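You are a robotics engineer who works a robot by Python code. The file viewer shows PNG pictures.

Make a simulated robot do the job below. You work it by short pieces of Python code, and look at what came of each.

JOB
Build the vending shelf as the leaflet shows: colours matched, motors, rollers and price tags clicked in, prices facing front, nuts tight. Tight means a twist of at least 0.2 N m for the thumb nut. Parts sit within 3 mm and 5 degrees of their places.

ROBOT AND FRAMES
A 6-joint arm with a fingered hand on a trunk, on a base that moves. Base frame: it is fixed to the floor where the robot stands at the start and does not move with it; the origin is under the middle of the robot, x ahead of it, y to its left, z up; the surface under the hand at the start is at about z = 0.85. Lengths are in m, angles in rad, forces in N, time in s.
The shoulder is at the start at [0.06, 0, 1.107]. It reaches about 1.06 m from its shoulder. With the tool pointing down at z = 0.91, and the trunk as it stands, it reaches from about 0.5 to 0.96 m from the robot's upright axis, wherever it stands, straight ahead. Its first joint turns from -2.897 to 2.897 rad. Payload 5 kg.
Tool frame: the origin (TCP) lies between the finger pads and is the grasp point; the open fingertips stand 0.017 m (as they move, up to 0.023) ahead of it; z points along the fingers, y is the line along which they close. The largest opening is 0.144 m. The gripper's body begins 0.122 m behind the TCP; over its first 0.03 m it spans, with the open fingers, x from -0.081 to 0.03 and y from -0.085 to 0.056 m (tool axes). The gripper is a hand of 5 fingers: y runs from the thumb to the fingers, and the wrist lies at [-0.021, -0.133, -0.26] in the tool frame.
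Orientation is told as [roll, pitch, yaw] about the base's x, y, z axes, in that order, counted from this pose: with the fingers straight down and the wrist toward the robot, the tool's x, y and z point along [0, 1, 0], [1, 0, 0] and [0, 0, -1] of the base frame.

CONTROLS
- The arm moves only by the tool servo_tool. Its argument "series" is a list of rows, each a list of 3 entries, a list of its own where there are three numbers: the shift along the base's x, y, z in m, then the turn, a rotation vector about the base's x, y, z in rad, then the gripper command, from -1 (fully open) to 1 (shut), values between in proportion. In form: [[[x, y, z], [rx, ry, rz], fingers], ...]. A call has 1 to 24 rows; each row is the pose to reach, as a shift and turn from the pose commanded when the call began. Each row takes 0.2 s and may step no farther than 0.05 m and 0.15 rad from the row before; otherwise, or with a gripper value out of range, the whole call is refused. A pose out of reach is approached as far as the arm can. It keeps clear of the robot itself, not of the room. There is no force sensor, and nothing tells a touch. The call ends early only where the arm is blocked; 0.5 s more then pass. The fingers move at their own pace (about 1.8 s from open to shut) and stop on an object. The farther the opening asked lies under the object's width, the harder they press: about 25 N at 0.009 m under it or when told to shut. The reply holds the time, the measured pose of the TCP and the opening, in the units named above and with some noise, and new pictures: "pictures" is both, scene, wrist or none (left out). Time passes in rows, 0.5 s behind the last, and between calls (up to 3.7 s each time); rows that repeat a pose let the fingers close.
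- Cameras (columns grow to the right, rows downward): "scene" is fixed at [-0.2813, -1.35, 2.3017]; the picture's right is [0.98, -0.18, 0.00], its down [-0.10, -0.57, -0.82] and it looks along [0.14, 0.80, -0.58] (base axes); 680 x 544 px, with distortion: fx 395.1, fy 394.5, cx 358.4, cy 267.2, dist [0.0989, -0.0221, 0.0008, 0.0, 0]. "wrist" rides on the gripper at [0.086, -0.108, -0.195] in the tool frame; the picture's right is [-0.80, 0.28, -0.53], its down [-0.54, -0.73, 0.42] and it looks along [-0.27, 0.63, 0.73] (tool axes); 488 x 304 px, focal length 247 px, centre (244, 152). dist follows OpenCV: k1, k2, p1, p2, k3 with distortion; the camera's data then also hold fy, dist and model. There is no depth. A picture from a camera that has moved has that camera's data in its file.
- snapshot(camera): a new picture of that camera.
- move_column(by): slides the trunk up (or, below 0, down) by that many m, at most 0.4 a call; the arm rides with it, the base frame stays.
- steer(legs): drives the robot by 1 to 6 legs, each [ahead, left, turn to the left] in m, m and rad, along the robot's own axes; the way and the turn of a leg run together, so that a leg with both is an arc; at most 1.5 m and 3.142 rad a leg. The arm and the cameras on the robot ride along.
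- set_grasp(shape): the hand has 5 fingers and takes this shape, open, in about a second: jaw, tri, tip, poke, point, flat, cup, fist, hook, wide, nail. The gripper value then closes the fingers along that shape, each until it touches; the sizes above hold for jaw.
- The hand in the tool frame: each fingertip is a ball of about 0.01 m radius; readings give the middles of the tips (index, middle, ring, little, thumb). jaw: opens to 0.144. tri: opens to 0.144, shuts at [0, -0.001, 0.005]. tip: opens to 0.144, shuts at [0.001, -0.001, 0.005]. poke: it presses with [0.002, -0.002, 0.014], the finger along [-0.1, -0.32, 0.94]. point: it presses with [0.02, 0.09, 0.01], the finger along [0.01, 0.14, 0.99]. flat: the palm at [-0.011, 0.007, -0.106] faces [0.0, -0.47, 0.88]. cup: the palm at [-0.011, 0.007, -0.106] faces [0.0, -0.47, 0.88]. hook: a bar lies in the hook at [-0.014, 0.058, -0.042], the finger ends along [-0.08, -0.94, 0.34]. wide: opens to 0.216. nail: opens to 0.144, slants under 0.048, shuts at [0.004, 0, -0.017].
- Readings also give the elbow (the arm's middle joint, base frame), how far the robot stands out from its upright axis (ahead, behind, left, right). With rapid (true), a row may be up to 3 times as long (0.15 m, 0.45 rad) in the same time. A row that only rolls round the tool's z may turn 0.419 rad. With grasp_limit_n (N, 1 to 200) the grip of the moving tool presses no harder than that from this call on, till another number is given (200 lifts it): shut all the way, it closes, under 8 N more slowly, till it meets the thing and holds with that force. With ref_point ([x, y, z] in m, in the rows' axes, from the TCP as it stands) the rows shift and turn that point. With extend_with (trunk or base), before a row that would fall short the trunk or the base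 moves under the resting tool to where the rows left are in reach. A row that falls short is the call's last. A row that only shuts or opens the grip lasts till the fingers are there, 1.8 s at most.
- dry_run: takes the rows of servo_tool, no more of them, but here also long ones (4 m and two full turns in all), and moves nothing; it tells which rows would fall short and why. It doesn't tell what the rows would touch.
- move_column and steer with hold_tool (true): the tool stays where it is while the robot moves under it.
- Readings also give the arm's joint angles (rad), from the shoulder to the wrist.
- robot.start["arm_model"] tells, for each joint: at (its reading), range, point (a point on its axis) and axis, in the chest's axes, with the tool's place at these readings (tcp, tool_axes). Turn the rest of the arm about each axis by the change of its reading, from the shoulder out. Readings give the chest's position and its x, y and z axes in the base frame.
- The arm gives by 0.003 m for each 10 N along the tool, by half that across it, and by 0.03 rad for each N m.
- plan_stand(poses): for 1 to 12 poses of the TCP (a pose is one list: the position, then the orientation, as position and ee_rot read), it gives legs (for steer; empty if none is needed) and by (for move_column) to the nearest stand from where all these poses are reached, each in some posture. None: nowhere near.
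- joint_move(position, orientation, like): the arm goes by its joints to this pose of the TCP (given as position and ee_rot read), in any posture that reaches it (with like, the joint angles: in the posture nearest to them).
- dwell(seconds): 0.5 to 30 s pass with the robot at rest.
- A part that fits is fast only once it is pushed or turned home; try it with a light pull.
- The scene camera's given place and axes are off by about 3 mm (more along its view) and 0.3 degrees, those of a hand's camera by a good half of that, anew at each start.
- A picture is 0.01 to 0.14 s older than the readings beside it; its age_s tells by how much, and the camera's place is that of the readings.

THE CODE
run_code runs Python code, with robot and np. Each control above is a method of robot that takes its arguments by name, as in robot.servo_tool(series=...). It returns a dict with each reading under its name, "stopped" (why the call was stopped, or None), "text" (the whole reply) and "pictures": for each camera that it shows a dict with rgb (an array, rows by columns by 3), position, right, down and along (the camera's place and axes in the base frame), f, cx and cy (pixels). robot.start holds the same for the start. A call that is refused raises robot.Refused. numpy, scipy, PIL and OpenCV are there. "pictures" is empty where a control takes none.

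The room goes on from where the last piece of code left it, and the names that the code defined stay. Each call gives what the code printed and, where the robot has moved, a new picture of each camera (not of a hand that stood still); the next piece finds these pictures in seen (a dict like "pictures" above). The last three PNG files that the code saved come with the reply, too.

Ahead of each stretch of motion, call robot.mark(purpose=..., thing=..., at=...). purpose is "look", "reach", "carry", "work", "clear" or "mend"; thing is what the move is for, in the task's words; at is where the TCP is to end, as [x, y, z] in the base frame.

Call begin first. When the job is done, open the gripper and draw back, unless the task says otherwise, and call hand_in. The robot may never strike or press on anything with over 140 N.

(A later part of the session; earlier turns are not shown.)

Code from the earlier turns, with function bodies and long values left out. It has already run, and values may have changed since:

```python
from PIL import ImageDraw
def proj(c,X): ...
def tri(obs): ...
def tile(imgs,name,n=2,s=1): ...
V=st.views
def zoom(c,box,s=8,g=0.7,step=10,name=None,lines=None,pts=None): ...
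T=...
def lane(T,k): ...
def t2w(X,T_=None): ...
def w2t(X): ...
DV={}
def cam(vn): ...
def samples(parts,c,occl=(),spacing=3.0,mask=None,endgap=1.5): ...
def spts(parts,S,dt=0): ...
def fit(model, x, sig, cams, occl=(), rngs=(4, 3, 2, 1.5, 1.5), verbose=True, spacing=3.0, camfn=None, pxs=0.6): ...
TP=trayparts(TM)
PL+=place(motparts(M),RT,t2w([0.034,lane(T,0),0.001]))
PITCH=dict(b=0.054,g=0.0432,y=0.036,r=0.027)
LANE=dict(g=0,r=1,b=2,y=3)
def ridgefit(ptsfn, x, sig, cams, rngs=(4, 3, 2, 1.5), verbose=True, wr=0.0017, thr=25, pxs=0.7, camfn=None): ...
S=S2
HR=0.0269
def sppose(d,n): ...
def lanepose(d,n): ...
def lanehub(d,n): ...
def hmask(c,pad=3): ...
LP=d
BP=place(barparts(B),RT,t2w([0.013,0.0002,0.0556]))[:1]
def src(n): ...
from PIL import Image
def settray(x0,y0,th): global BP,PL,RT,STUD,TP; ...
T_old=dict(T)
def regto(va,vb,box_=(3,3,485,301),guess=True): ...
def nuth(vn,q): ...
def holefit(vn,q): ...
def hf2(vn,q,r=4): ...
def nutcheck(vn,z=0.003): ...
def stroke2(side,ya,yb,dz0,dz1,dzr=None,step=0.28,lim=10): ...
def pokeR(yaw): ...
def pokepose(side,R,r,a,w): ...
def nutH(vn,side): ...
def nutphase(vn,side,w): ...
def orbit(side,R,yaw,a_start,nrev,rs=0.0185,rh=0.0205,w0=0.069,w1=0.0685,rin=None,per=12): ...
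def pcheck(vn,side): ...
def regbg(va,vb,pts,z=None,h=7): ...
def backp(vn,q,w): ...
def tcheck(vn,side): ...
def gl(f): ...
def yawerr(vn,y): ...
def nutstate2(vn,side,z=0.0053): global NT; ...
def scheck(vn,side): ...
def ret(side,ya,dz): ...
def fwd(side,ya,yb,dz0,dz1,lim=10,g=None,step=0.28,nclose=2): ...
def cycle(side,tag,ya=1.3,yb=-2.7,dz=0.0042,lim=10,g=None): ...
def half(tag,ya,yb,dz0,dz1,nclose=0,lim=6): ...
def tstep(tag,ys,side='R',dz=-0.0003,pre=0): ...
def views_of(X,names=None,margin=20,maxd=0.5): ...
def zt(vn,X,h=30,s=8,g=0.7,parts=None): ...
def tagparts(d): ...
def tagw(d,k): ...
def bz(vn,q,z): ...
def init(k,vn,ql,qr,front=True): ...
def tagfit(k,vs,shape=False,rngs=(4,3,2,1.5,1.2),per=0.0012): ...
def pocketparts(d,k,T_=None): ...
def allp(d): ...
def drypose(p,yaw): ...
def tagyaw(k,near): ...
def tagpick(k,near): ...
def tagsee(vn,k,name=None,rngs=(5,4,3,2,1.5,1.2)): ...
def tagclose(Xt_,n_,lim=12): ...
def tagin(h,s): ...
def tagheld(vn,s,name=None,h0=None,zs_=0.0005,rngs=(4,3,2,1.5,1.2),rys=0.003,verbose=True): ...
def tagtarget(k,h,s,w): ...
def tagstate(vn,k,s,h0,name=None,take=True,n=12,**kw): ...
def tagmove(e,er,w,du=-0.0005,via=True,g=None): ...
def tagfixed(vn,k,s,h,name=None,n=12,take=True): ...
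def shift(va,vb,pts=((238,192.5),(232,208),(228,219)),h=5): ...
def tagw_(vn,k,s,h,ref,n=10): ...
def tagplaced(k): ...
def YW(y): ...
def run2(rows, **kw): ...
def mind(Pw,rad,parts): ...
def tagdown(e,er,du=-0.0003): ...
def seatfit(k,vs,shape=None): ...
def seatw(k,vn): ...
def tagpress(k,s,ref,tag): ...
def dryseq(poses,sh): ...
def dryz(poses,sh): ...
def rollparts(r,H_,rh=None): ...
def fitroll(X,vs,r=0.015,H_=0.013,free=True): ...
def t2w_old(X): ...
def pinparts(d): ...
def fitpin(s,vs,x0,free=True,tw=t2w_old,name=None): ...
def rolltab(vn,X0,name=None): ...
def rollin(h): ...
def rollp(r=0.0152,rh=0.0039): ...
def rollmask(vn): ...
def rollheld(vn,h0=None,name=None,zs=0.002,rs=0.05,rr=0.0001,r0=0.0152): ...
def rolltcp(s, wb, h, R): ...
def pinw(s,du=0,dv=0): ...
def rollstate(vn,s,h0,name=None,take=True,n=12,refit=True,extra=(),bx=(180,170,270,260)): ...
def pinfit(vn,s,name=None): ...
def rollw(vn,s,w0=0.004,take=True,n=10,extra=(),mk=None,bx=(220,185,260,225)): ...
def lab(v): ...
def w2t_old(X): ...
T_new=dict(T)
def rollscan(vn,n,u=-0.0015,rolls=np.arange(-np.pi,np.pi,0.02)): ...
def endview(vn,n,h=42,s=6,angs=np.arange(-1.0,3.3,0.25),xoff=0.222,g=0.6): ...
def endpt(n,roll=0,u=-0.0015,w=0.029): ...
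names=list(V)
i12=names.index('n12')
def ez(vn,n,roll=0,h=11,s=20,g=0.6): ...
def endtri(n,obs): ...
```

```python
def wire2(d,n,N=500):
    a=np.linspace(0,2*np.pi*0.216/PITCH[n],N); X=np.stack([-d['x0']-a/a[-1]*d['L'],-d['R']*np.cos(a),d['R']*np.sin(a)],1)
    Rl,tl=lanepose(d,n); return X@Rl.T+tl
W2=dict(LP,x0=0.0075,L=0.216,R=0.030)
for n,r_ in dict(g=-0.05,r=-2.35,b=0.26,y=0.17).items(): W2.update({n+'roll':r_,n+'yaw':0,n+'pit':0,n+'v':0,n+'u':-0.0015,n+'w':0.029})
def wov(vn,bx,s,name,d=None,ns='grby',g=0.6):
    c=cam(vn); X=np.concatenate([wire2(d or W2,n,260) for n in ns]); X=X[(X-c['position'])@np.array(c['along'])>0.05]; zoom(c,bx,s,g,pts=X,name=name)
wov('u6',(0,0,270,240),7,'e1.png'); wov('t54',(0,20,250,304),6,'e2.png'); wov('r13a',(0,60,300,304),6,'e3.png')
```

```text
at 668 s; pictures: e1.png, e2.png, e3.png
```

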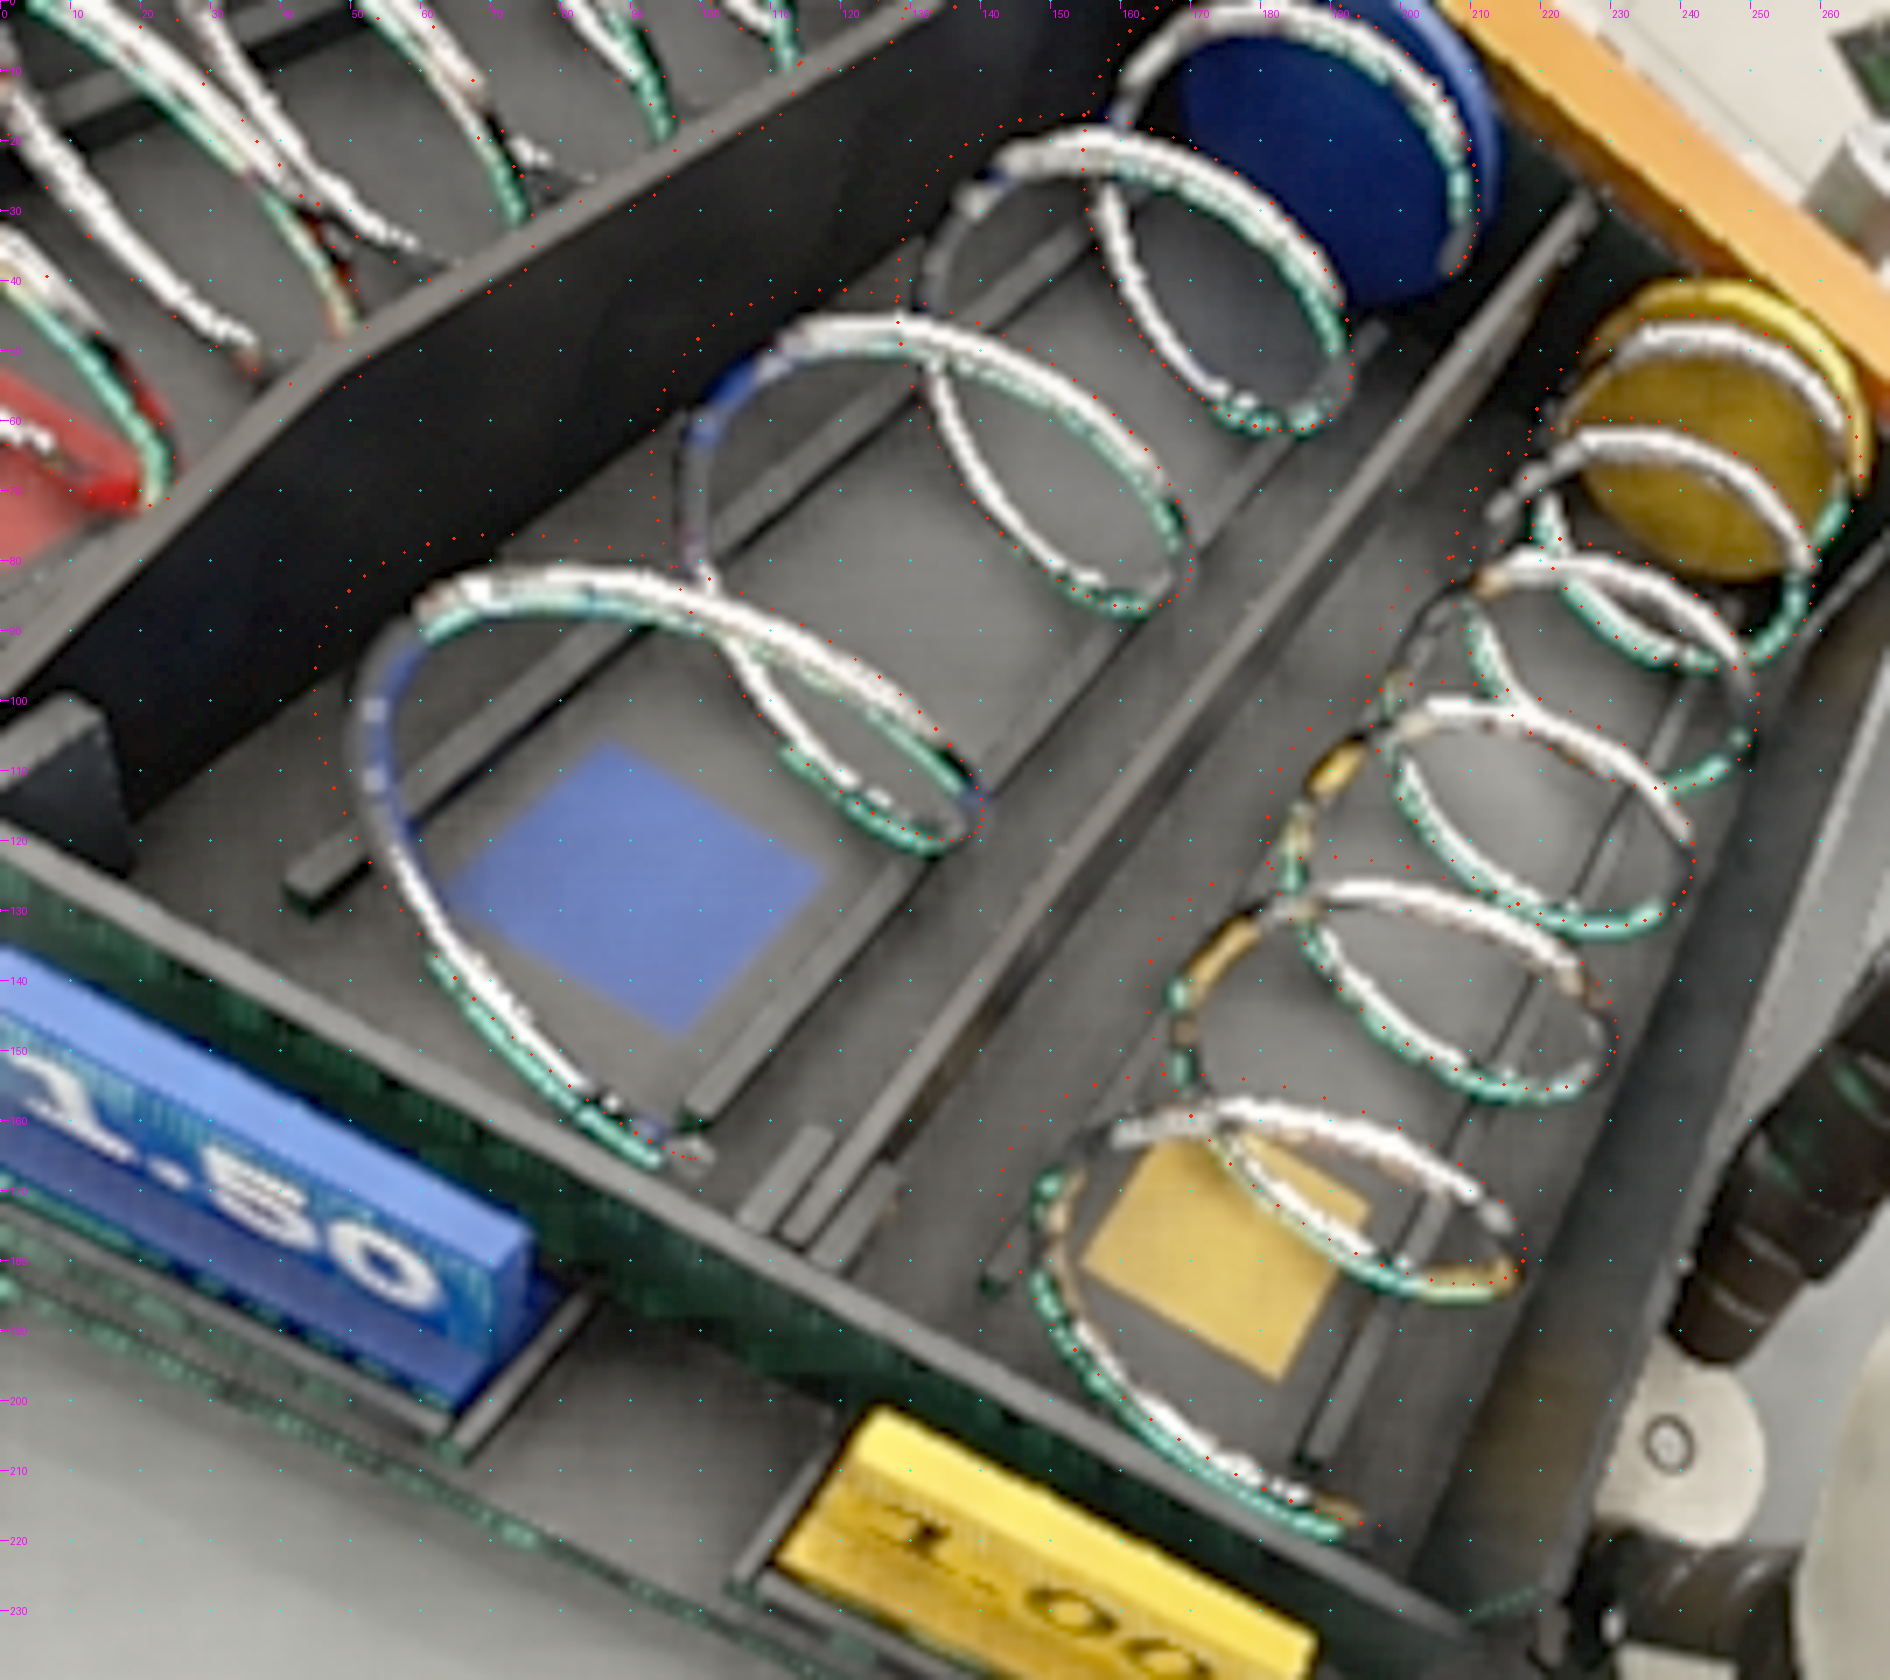

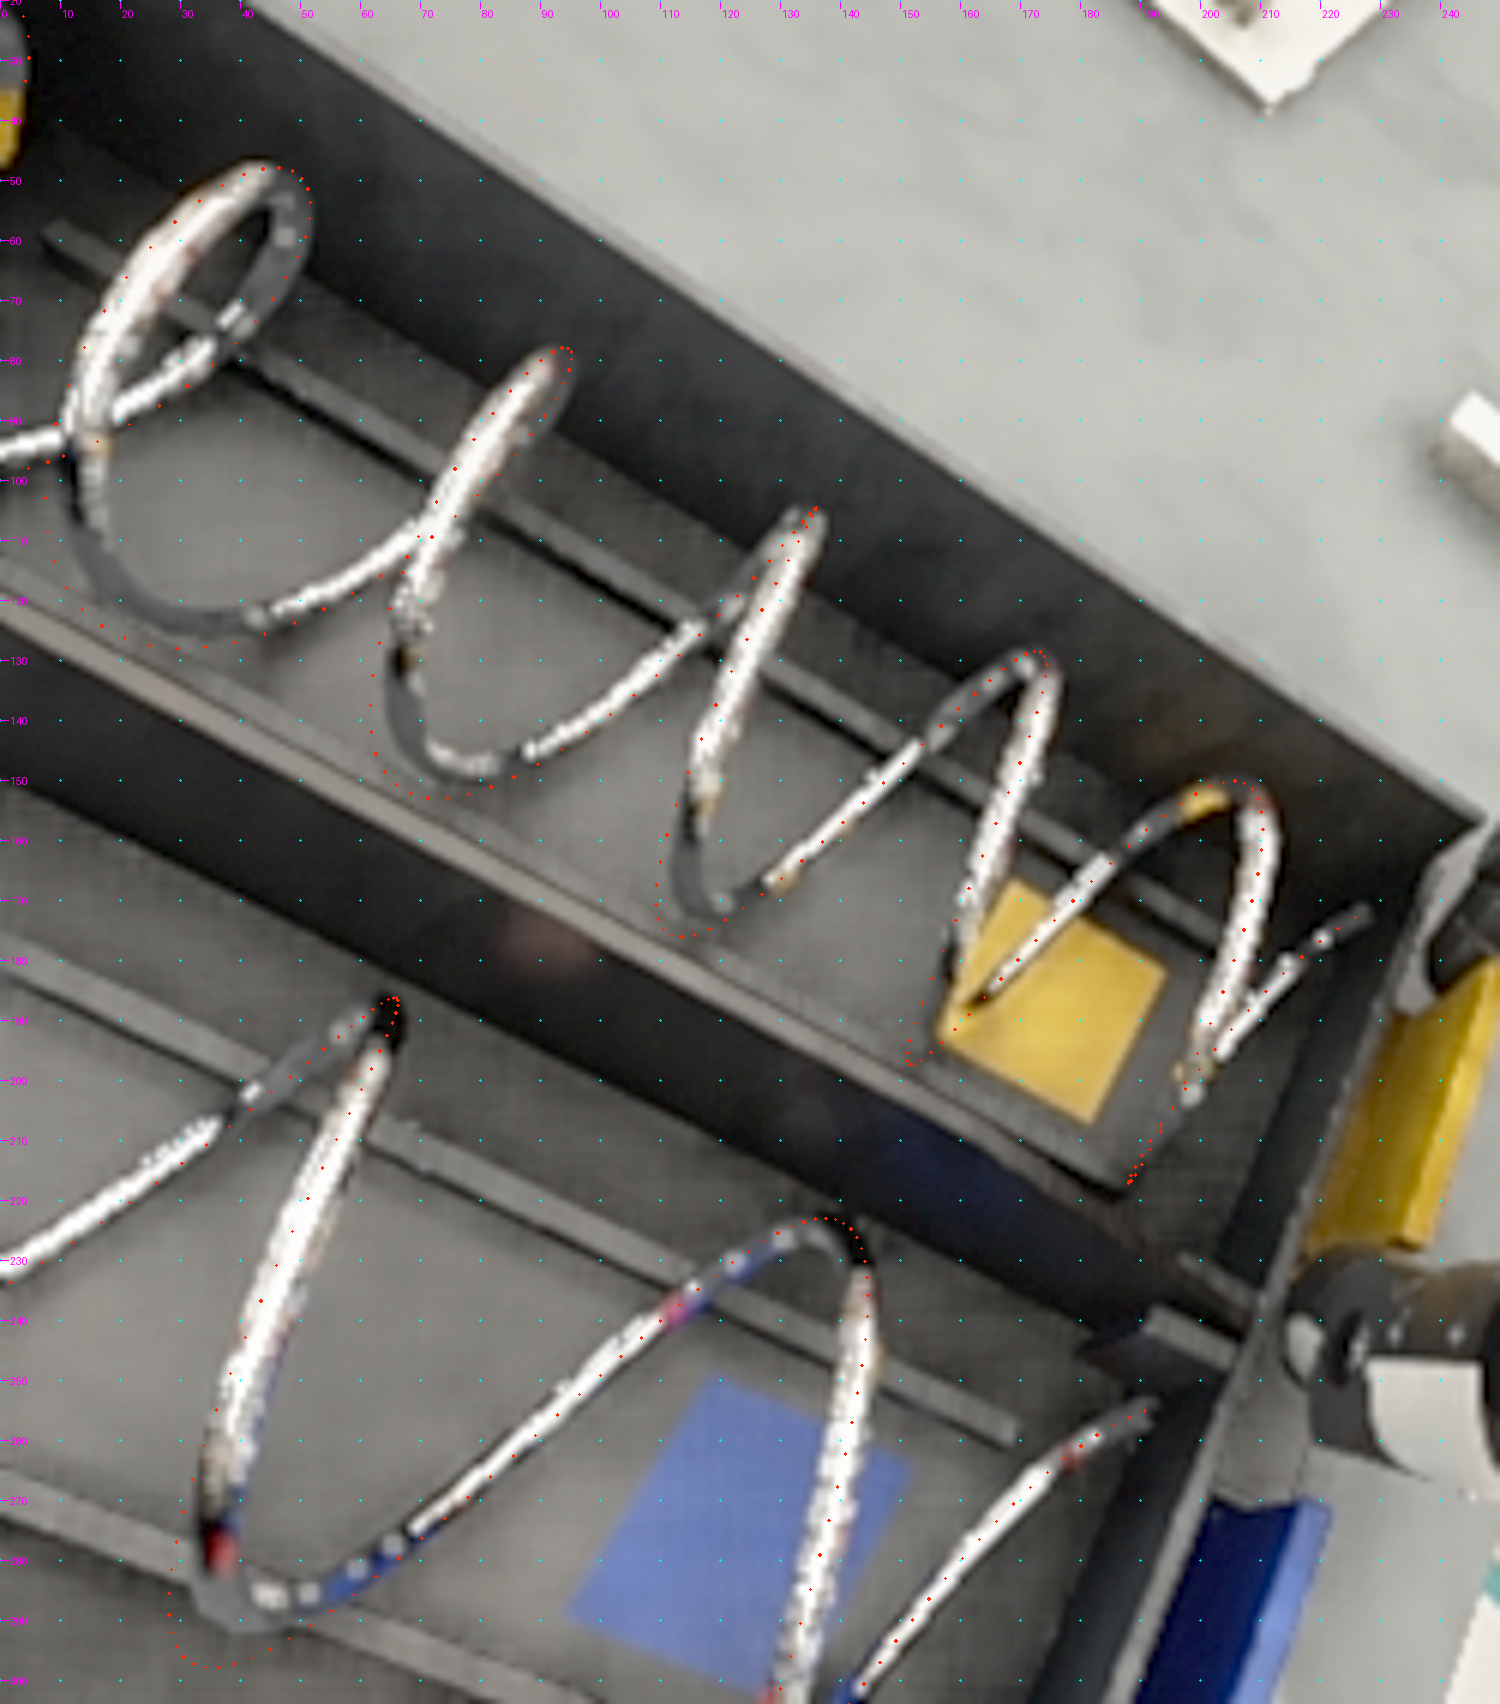

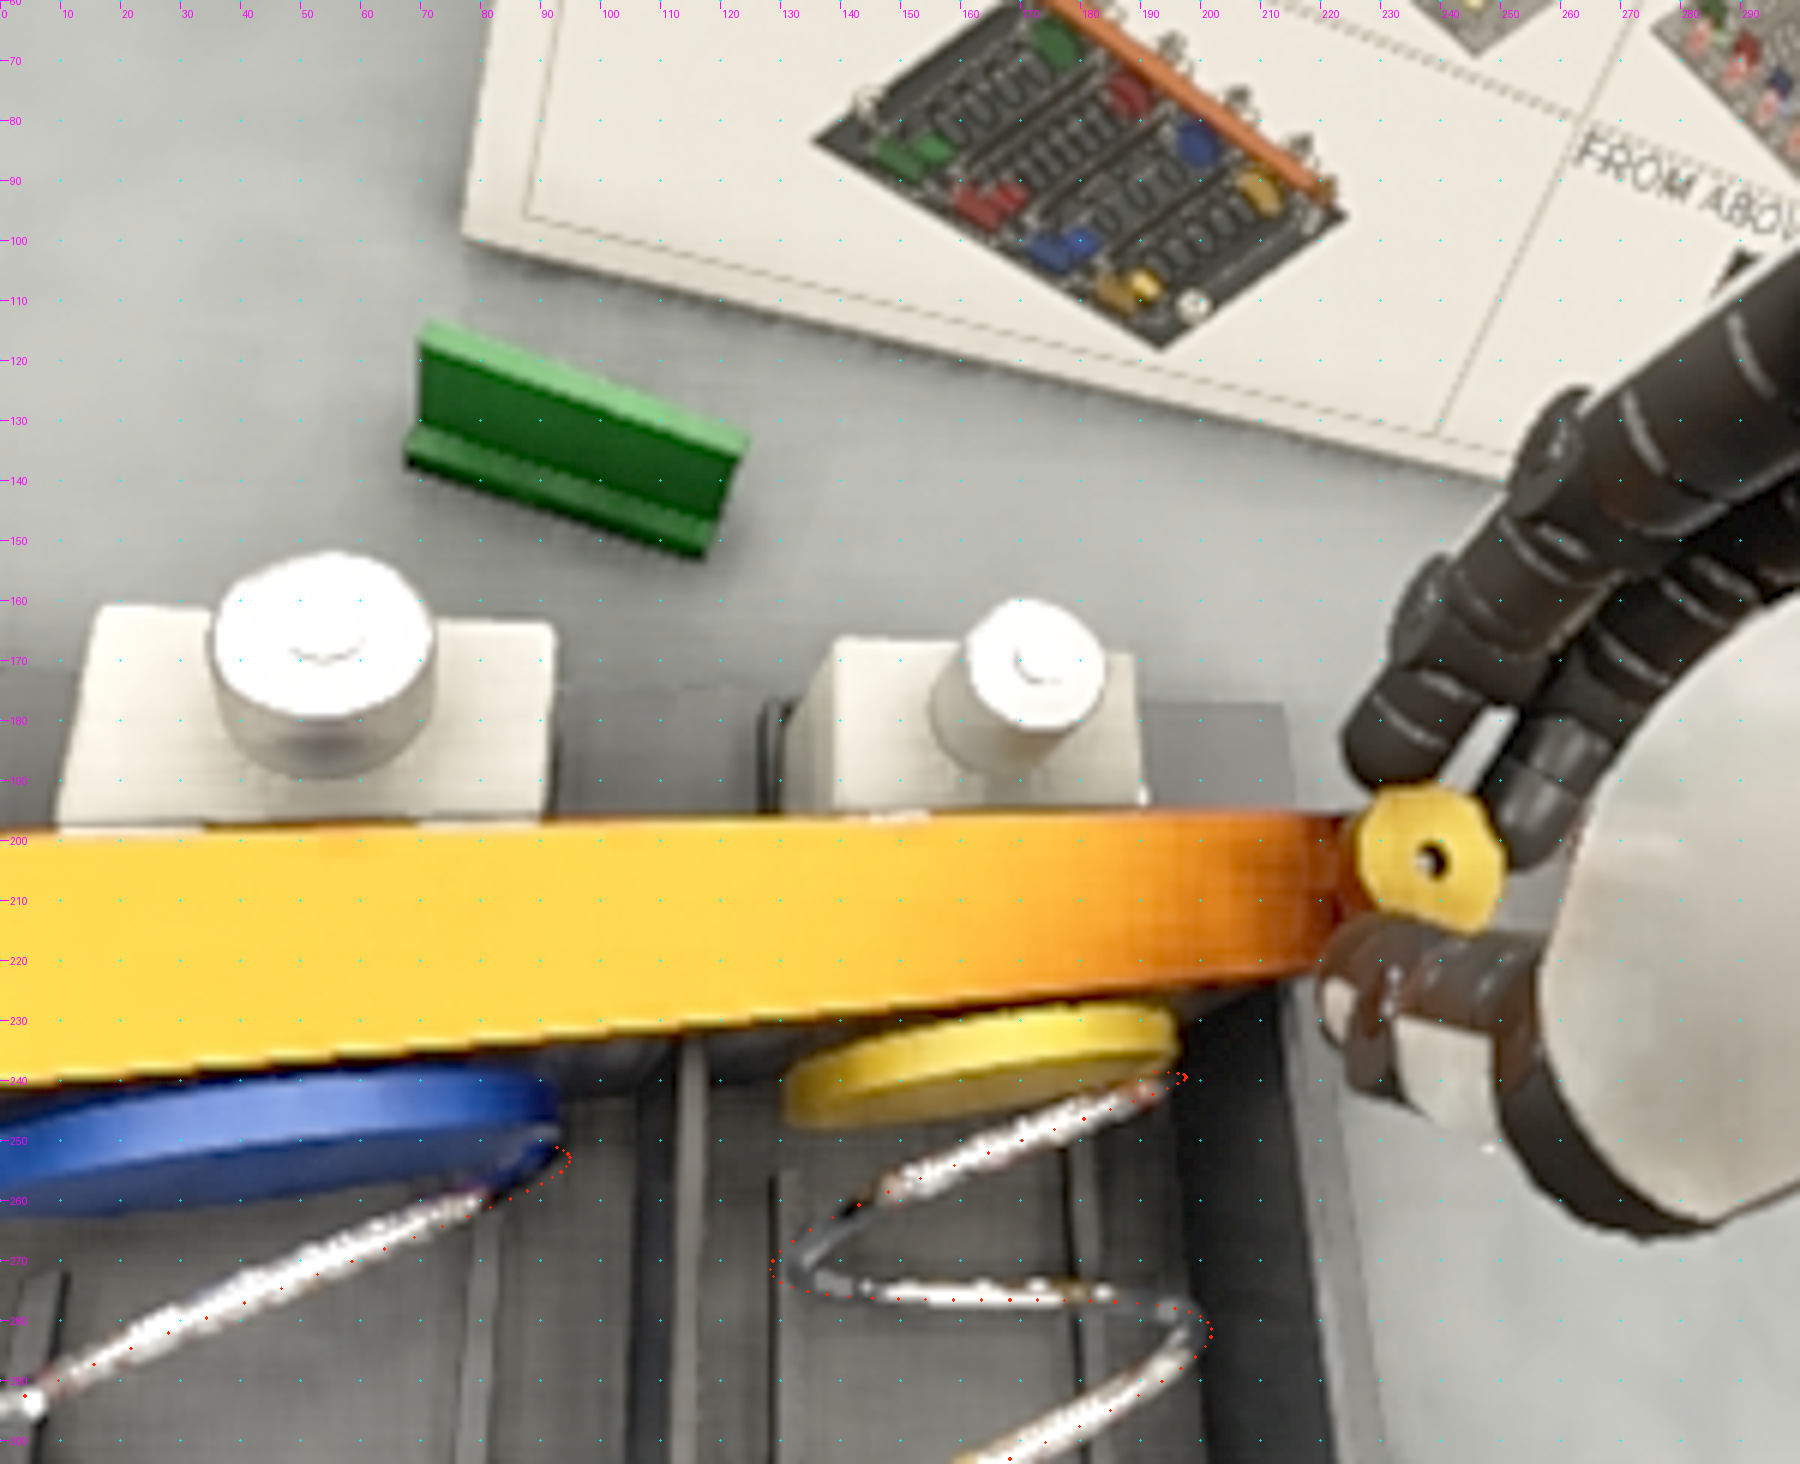

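```python
VS={'g':['n12','n13','n14','q1','t50'],'r':['n12','n13','n16','r14a','u4','u9'],'b':['r13a','r17','r16','r15','r14a','u5','u9'],'y':['r13a','r17','r15','r16','r14a','u5','u9']}
L2=dict(LP)
for n,r_ in dict(g=-0.05,r=-2.35,b=0.26,y=0.17).items(): L2[n+'roll']=r_
ims=[]
for n in 'grby':
    vs=[v for v in VS[n] if v in DV]; cs=[cam(v) for v in vs]
    for c in cs: c['mask']=hmask(c,2)
    L2=fit(lambda d:lanehub(d,n)[:1],L2,{n+'u':.003,n+'v':.001,n+'w':.001},cs,occl=TP+PL+BP,rngs=(3,2,1.5,1.2),spacing=1.0); print(vs)
    for c in cs[:3]:
        q=proj(c,lanepose(L2,n)[1]+[0,0,0.01]); P_=lanehub(L2,n)[:1]; ims.append(zoom(c,(int(q[0])-50,int(q[1])-40,int(q[0])+50,int(q[1])+40),6,0.7,pts=spts(P_,samples(P_,c,TP+PL+BP,1.5,None,0.3))))
tile(ims,'e1.png',3)
```

```text
n [69, 61, 64, 47, 37] med res 0.41 gu=-3.4(0.1) gv=-0.3(0.2) gw=30.4(0.2)
['n12', 'n13', 'n14', 'q1', 't50']
n [103, 48, 17, 100, 41, 74] med res 0.44 ru=-0.5(0.1) rv=-0.4(0.2) rw=27.3(0.1)
['n12', 'n13', 'n16', 'r14a', 'u4', 'u9']
n [195, 185, 151, 137, 105, 97, 71] med res 0.31 bu=-2.1(0.0) bv=-0.3(0.1) bw=27.4(0.1)
['r13a', 'r17', 'r16', 'r15', 'r14a', 'u5', 'u9']
n [130, 126, 121, 127, 111, 86, 56] med res 0.23 yu=-2.6(0.1) yv=-0.6(0.1) yw=28.0(0.1)
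['r13a', 'r17', 'r15', 'r16', 'r14a', 'u5', 'u9']
at 668 s; pictures: e1.png
```

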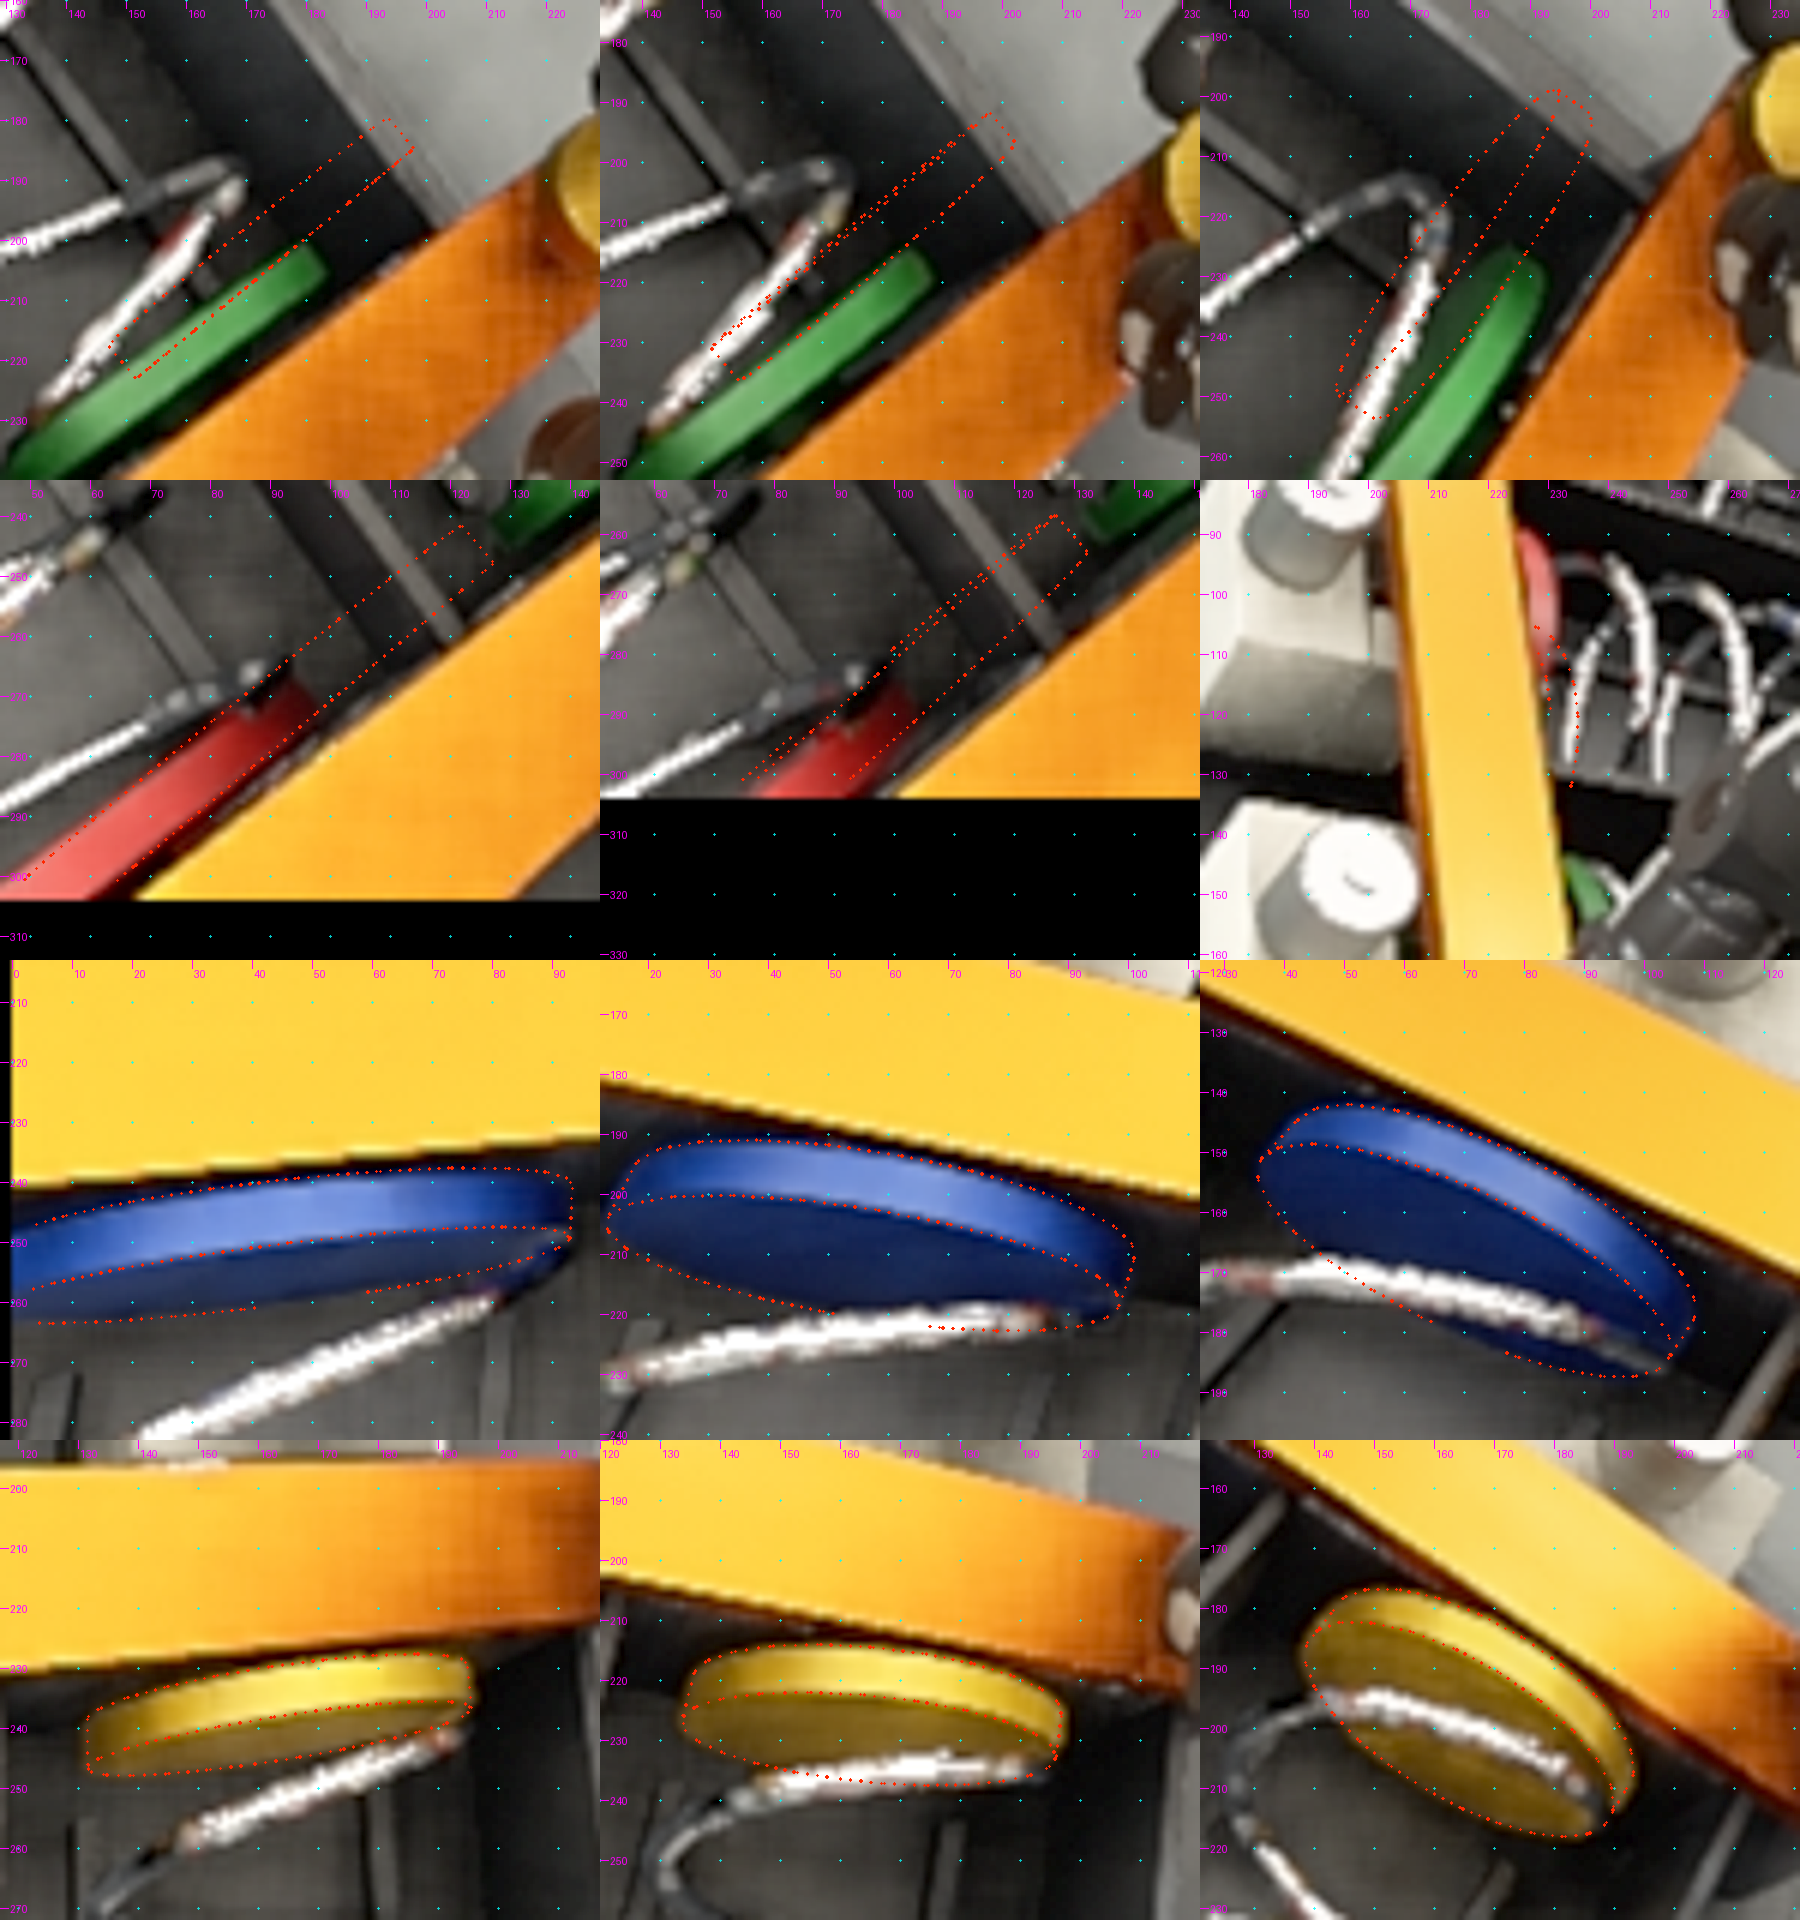

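```python
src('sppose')
def rackend(n,roll=0):
    Rl,tl=sppose(S,n); return tl+Rl@np.array([-0.2235,-0.0265*np.cos(roll),-0.0265*np.sin(roll)])
lim={'g':'s1g1','y':'s2g1','r':'s3g1','b':'s4g1'}
for n in 'gyrb':
    print(n,rackend(n).round(3),[(v[0],v[1],v[2],v[3]) for v in views_of(rackend(n),names[:names.index(lim[n])],margin=8,maxd=0.6)])
settray(T_old['x0'],T_old['y0'],T_old['th'])
try:
    for n,a in dict(g='s1p2',y='s2p3',b='s4p3').items(): print(n,[(v[0],v[1],v[2],v[3]) for v in views_of(endpt(n,0.1,-0.003),names[names.index(a):i12],margin=8)])
finally: settray(T_new['x0'],T_new['y0'],T_new['th'])
```

```text
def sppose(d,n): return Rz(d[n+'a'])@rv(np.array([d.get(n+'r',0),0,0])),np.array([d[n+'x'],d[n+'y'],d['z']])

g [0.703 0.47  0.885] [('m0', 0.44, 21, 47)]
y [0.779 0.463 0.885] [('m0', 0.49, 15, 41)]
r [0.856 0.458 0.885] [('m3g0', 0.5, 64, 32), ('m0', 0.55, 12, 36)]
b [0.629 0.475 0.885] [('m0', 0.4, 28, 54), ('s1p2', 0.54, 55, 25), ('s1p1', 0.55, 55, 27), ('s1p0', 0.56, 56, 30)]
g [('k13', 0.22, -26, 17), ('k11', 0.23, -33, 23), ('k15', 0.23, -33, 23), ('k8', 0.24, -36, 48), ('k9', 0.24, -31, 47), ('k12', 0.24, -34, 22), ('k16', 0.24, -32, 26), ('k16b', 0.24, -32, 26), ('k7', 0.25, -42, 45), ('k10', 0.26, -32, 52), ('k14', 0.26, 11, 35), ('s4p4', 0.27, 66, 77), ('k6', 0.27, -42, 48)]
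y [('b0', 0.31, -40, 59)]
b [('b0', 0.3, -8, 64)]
at 668 s; pictures: none, as the robot has not moved
```

```python
def endpt(n,roll=0,u=-0.003,w=0.028,dv=0): return t2w([u-0.222,lane(T,LANE[n])+dv-0.0265*np.cos(roll),w-0.0265*np.sin(roll)])
def ezr(vn,n,h=11,s=20,g=0.6):
    c=cam(vn); q=proj(c,rackend(n)); bx=(int(q[0])-h,int(q[1])-h,int(q[0])+h,int(q[1])+h)
    im=Image.fromarray(zoom(c,bx,s,g,step=5)); d=ImageDraw.Draw(im)
    for r_ in (-0.4,-0.2,0,0.2,0.4):
        q=(proj(c,rackend(n,r_))-bx[:2])*s; d.ellipse([q[0]-2,q[1]-2,q[0]+2,q[1]+2],fill=(255,0,0)); d.text((q[0]+4,q[1]-12),'%.1f'%(r_),fill=(255,255,0))
    d.text((5,2*h*s-14),vn+' '+n,fill=(255,255,0)); return np.array(im)
ims=[ezr('m0',n) for n in 'bgyr']+[ezr('s1p2','b'),ezr('m3g0','r')]
settray(T_old['x0'],T_old['y0'],T_old['th'])
try:
    ims+=[ez('b0','b'),ez('b0','y')]+[ez(v,'g') for v in ['k10','k11','k13','k14','k15','k16']]+[ez('k14','r',-1.3,22,10),ez('k16','r',-2.4,22,10)]
finally: settray(T_new['x0'],T_new['y0'],T_new['th'])
tile(ims,'e2.png',4)
```

```text
at 668 s; pictures: e2.png
```

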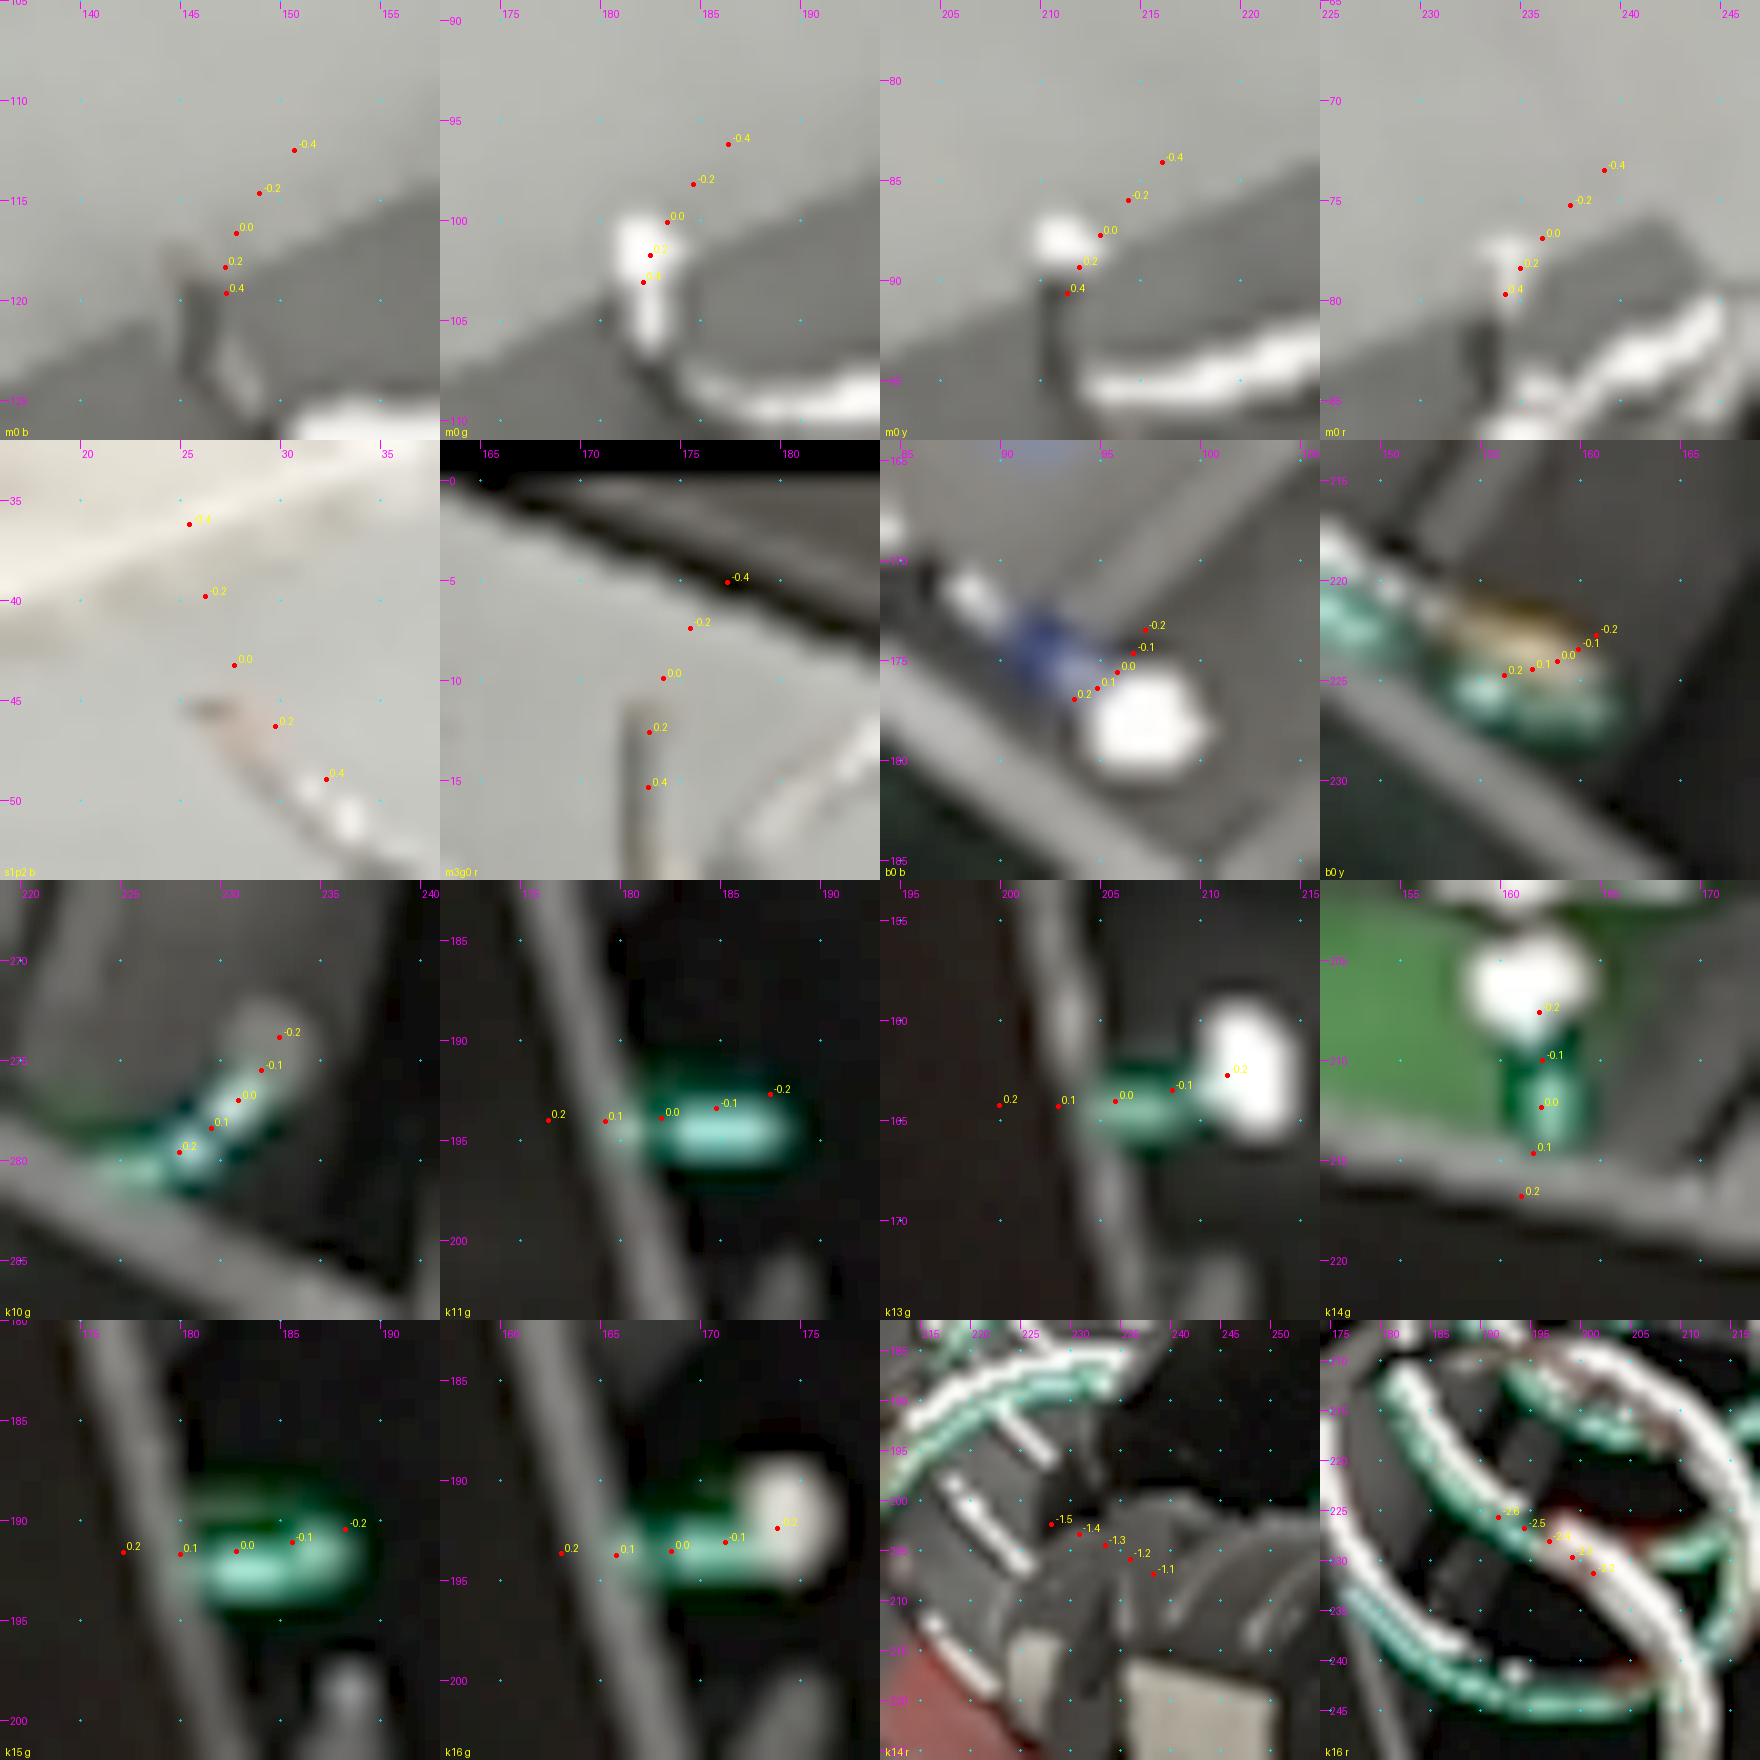

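```python
tile([lab(v) for v in ['s2p1','s2p2','s2p3','s3p0','s4p0','s4p1','s4p2','s4p3','s4p4','s1p0','s1p1','s1p2']],'e1.png',4)
def wfit(n,vs,d0,free=('roll','yaw'),sig=dict(roll=.5,yaw=.02,pit=.01,u=.002,v=.001)):
    cs=[cam(v) for v in vs]
    for c in cs: c['mask']=hmask(c,2)
    print(n,vs,end=' '); return ridgefit(lambda d:[wire2(d,n,420)],d0,{n+k:sig[k] for k in free},cs)
W3=dict(W2,R=0.0265,x0=0.0068)
for n in 'grby': W3.update({n+'w':0.028,n+'u':-0.0023,n+'v':-0.0004})
W3.update(groll=-0.24,ru=-0.001)
settray(T_old['x0'],T_old['y0'],T_old['th'])
try:
    for n,L_ in dict(y=[['s2p1'],['s2p2'],['s2p3'],['s3p3'],['k5'],['k6'],['k13'],['k16'],['b0']],b=[['s4p1'],['s4p2'],['s4p3'],['s4p4'],['k5'],['k16'],['b0']],g=[['s3p2'],['s4p4'],['k5'],['k10'],['k16']],r=[['s4p4'],['k5'],['k16'],['b0']]).items():
        for vs in L_:
            try: wfit(n,vs,W3)
            except Exception as ex: print('fail')
finally: settray(T_new['x0'],T_new['y0'],T_new['th'])
for n,L_ in dict(y=[['t54'],['u6'],['u9'],['r13a']],b=[['t54'],['u6'],['u9']],r=[['u4'],['u9'],['u19'],['t21']],g=[['t34'],['t35a']]).items():
    for vs in L_:
        try: wfit(n,vs,W3)
        except Exception as ex: print('fail')
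```

```text
y ['s2p1'] n [41] med res 0.67 yroll=-697.9(58.5) yyaw=-12.1(7.9)
y ['s2p2'] n [121] med res 0.46 yroll=-232.9(19.7) yyaw=-10.9(2.1)
y ['s2p3'] n [119] med res 0.43 yroll=-300.6(20.6) yyaw=8.1(2.4)
y ['s3p3'] n [8] med res 0.90 yroll=-181.4(315.3) yyaw=1.7(19.8)
y ['k5'] n [74] med res 0.23 yroll=-426.4(71.2) yyaw=17.5(6.5)
y ['k6'] n [88] med res 0.33 yroll=-487.3(62.5) yyaw=8.7(5.2)
y ['k13'] n [28] med res 0.70 yroll=106.6(232.4) yyaw=-5.9(11.1)
y ['k16'] n [34] med res 0.32 yroll=-471.3(226.7) yyaw=3.4(15.0)
y ['b0'] n [210] med res 0.28 yroll=-346.6(21.9) yyaw=13.4(1.8)
b ['s4p1'] n [9] med res 0.82 broll=32.3(80.9) byaw=5.3(4.8)
b ['s4p2'] n [106] med res 0.50 broll=-88.6(11.9) byaw=-1.2(1.2)
b ['s4p3'] n [91] med res 0.49 broll=-116.2(12.3) byaw=-4.6(1.4)
b ['s4p4'] n [124] med res 0.26 broll=-77.1(17.2) byaw=13.6(2.0)
b ['k5'] n [10] med res 0.02 broll=-99.2(71.9) byaw=0.1(17.5)
b ['k16'] n [132] med res 0.25 broll=-186.0(62.4) byaw=11.8(3.3)
b ['b0'] n [227] med res 0.47 broll=-100.2(16.2) byaw=14.3(1.2)
g ['s3p2'] n [88] med res 0.58 groll=-508.5(12.5) gyaw=-11.0(1.9)
g ['s4p4'] n [161] med res 0.58 groll=-452.9(14.9) gyaw=-22.4(2.0)
g ['k5'] n [222] med res 0.49 groll=-454.8(19.6) gyaw=-20.0(1.8)
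g ['k10'] n [103] med res 0.28 groll=-187.6(26.3) gyaw=-6.5(1.7)
g ['k16'] n [148] med res 0.36 groll=-470.9(44.0) gyaw=-6.8(1.7)
r ['s4p4'] n [134] med res 0.51 rroll=-2607.2(24.2) ryaw=7.9(1.9)
r ['k5'] n [29] med res 0.74 rroll=-2538.1(140.1) ryaw=14.3(10.9)
r ['k16'] n [79] med res 0.76 rroll=-2339.0(84.4) ryaw=-7.6(2.5)
r ['b0'] n [177] med res 0.26 rroll=-2225.1(27.9) ryaw=-13.2(1.5)
y ['t54'] n [146] med res 0.51 yroll=130.7(14.0) yyaw=10.8(1.6)
y ['u6'] n [183] med res 0.46 yroll=90.3(17.7) yyaw=6.8(1.6)
y ['u9'] n [205] med res 0.38 yroll=83.8(19.9) yyaw=5.3(2.4)
y ['r13a'] n [57] med res 0.25 yroll=73.9(18.7) yyaw=4.5(7.1)
b ['t54'] n [129] med res 0.49 broll=228.5(7.0) byaw=10.3(0.9)
b ['u6'] n [256] med res 0.45 broll=159.6(11.1) byaw=10.8(0.7)
b ['u9'] n [219] med res 0.45 broll=190.9(15.0) byaw=11.7(1.2)
r ['u4'] n [108] med res 0.26 rroll=-2278.5(28.2) ryaw=10.7(1.4)
r ['u9'] n [137] med res 0.27 rroll=-2288.4(27.3) ryaw=11.6(1.5)
r ['u19'] n [8] med res 0.12 rroll=-2160.9(126.4) ryaw=-2.4(16.9)
r ['t21'] n [48] med res 0.25 rroll=-2723.5(57.5) ryaw=-2.7(4.6)
g ['t34'] n [77] med res 0.25 groll=-426.4(28.1) gyaw=-4.6(3.2)
g ['t35a'] n [73] med res 0.25 groll=-398.6(28.4) gyaw=2.7(3.1)
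at 668 s; pictures: e1.png
```

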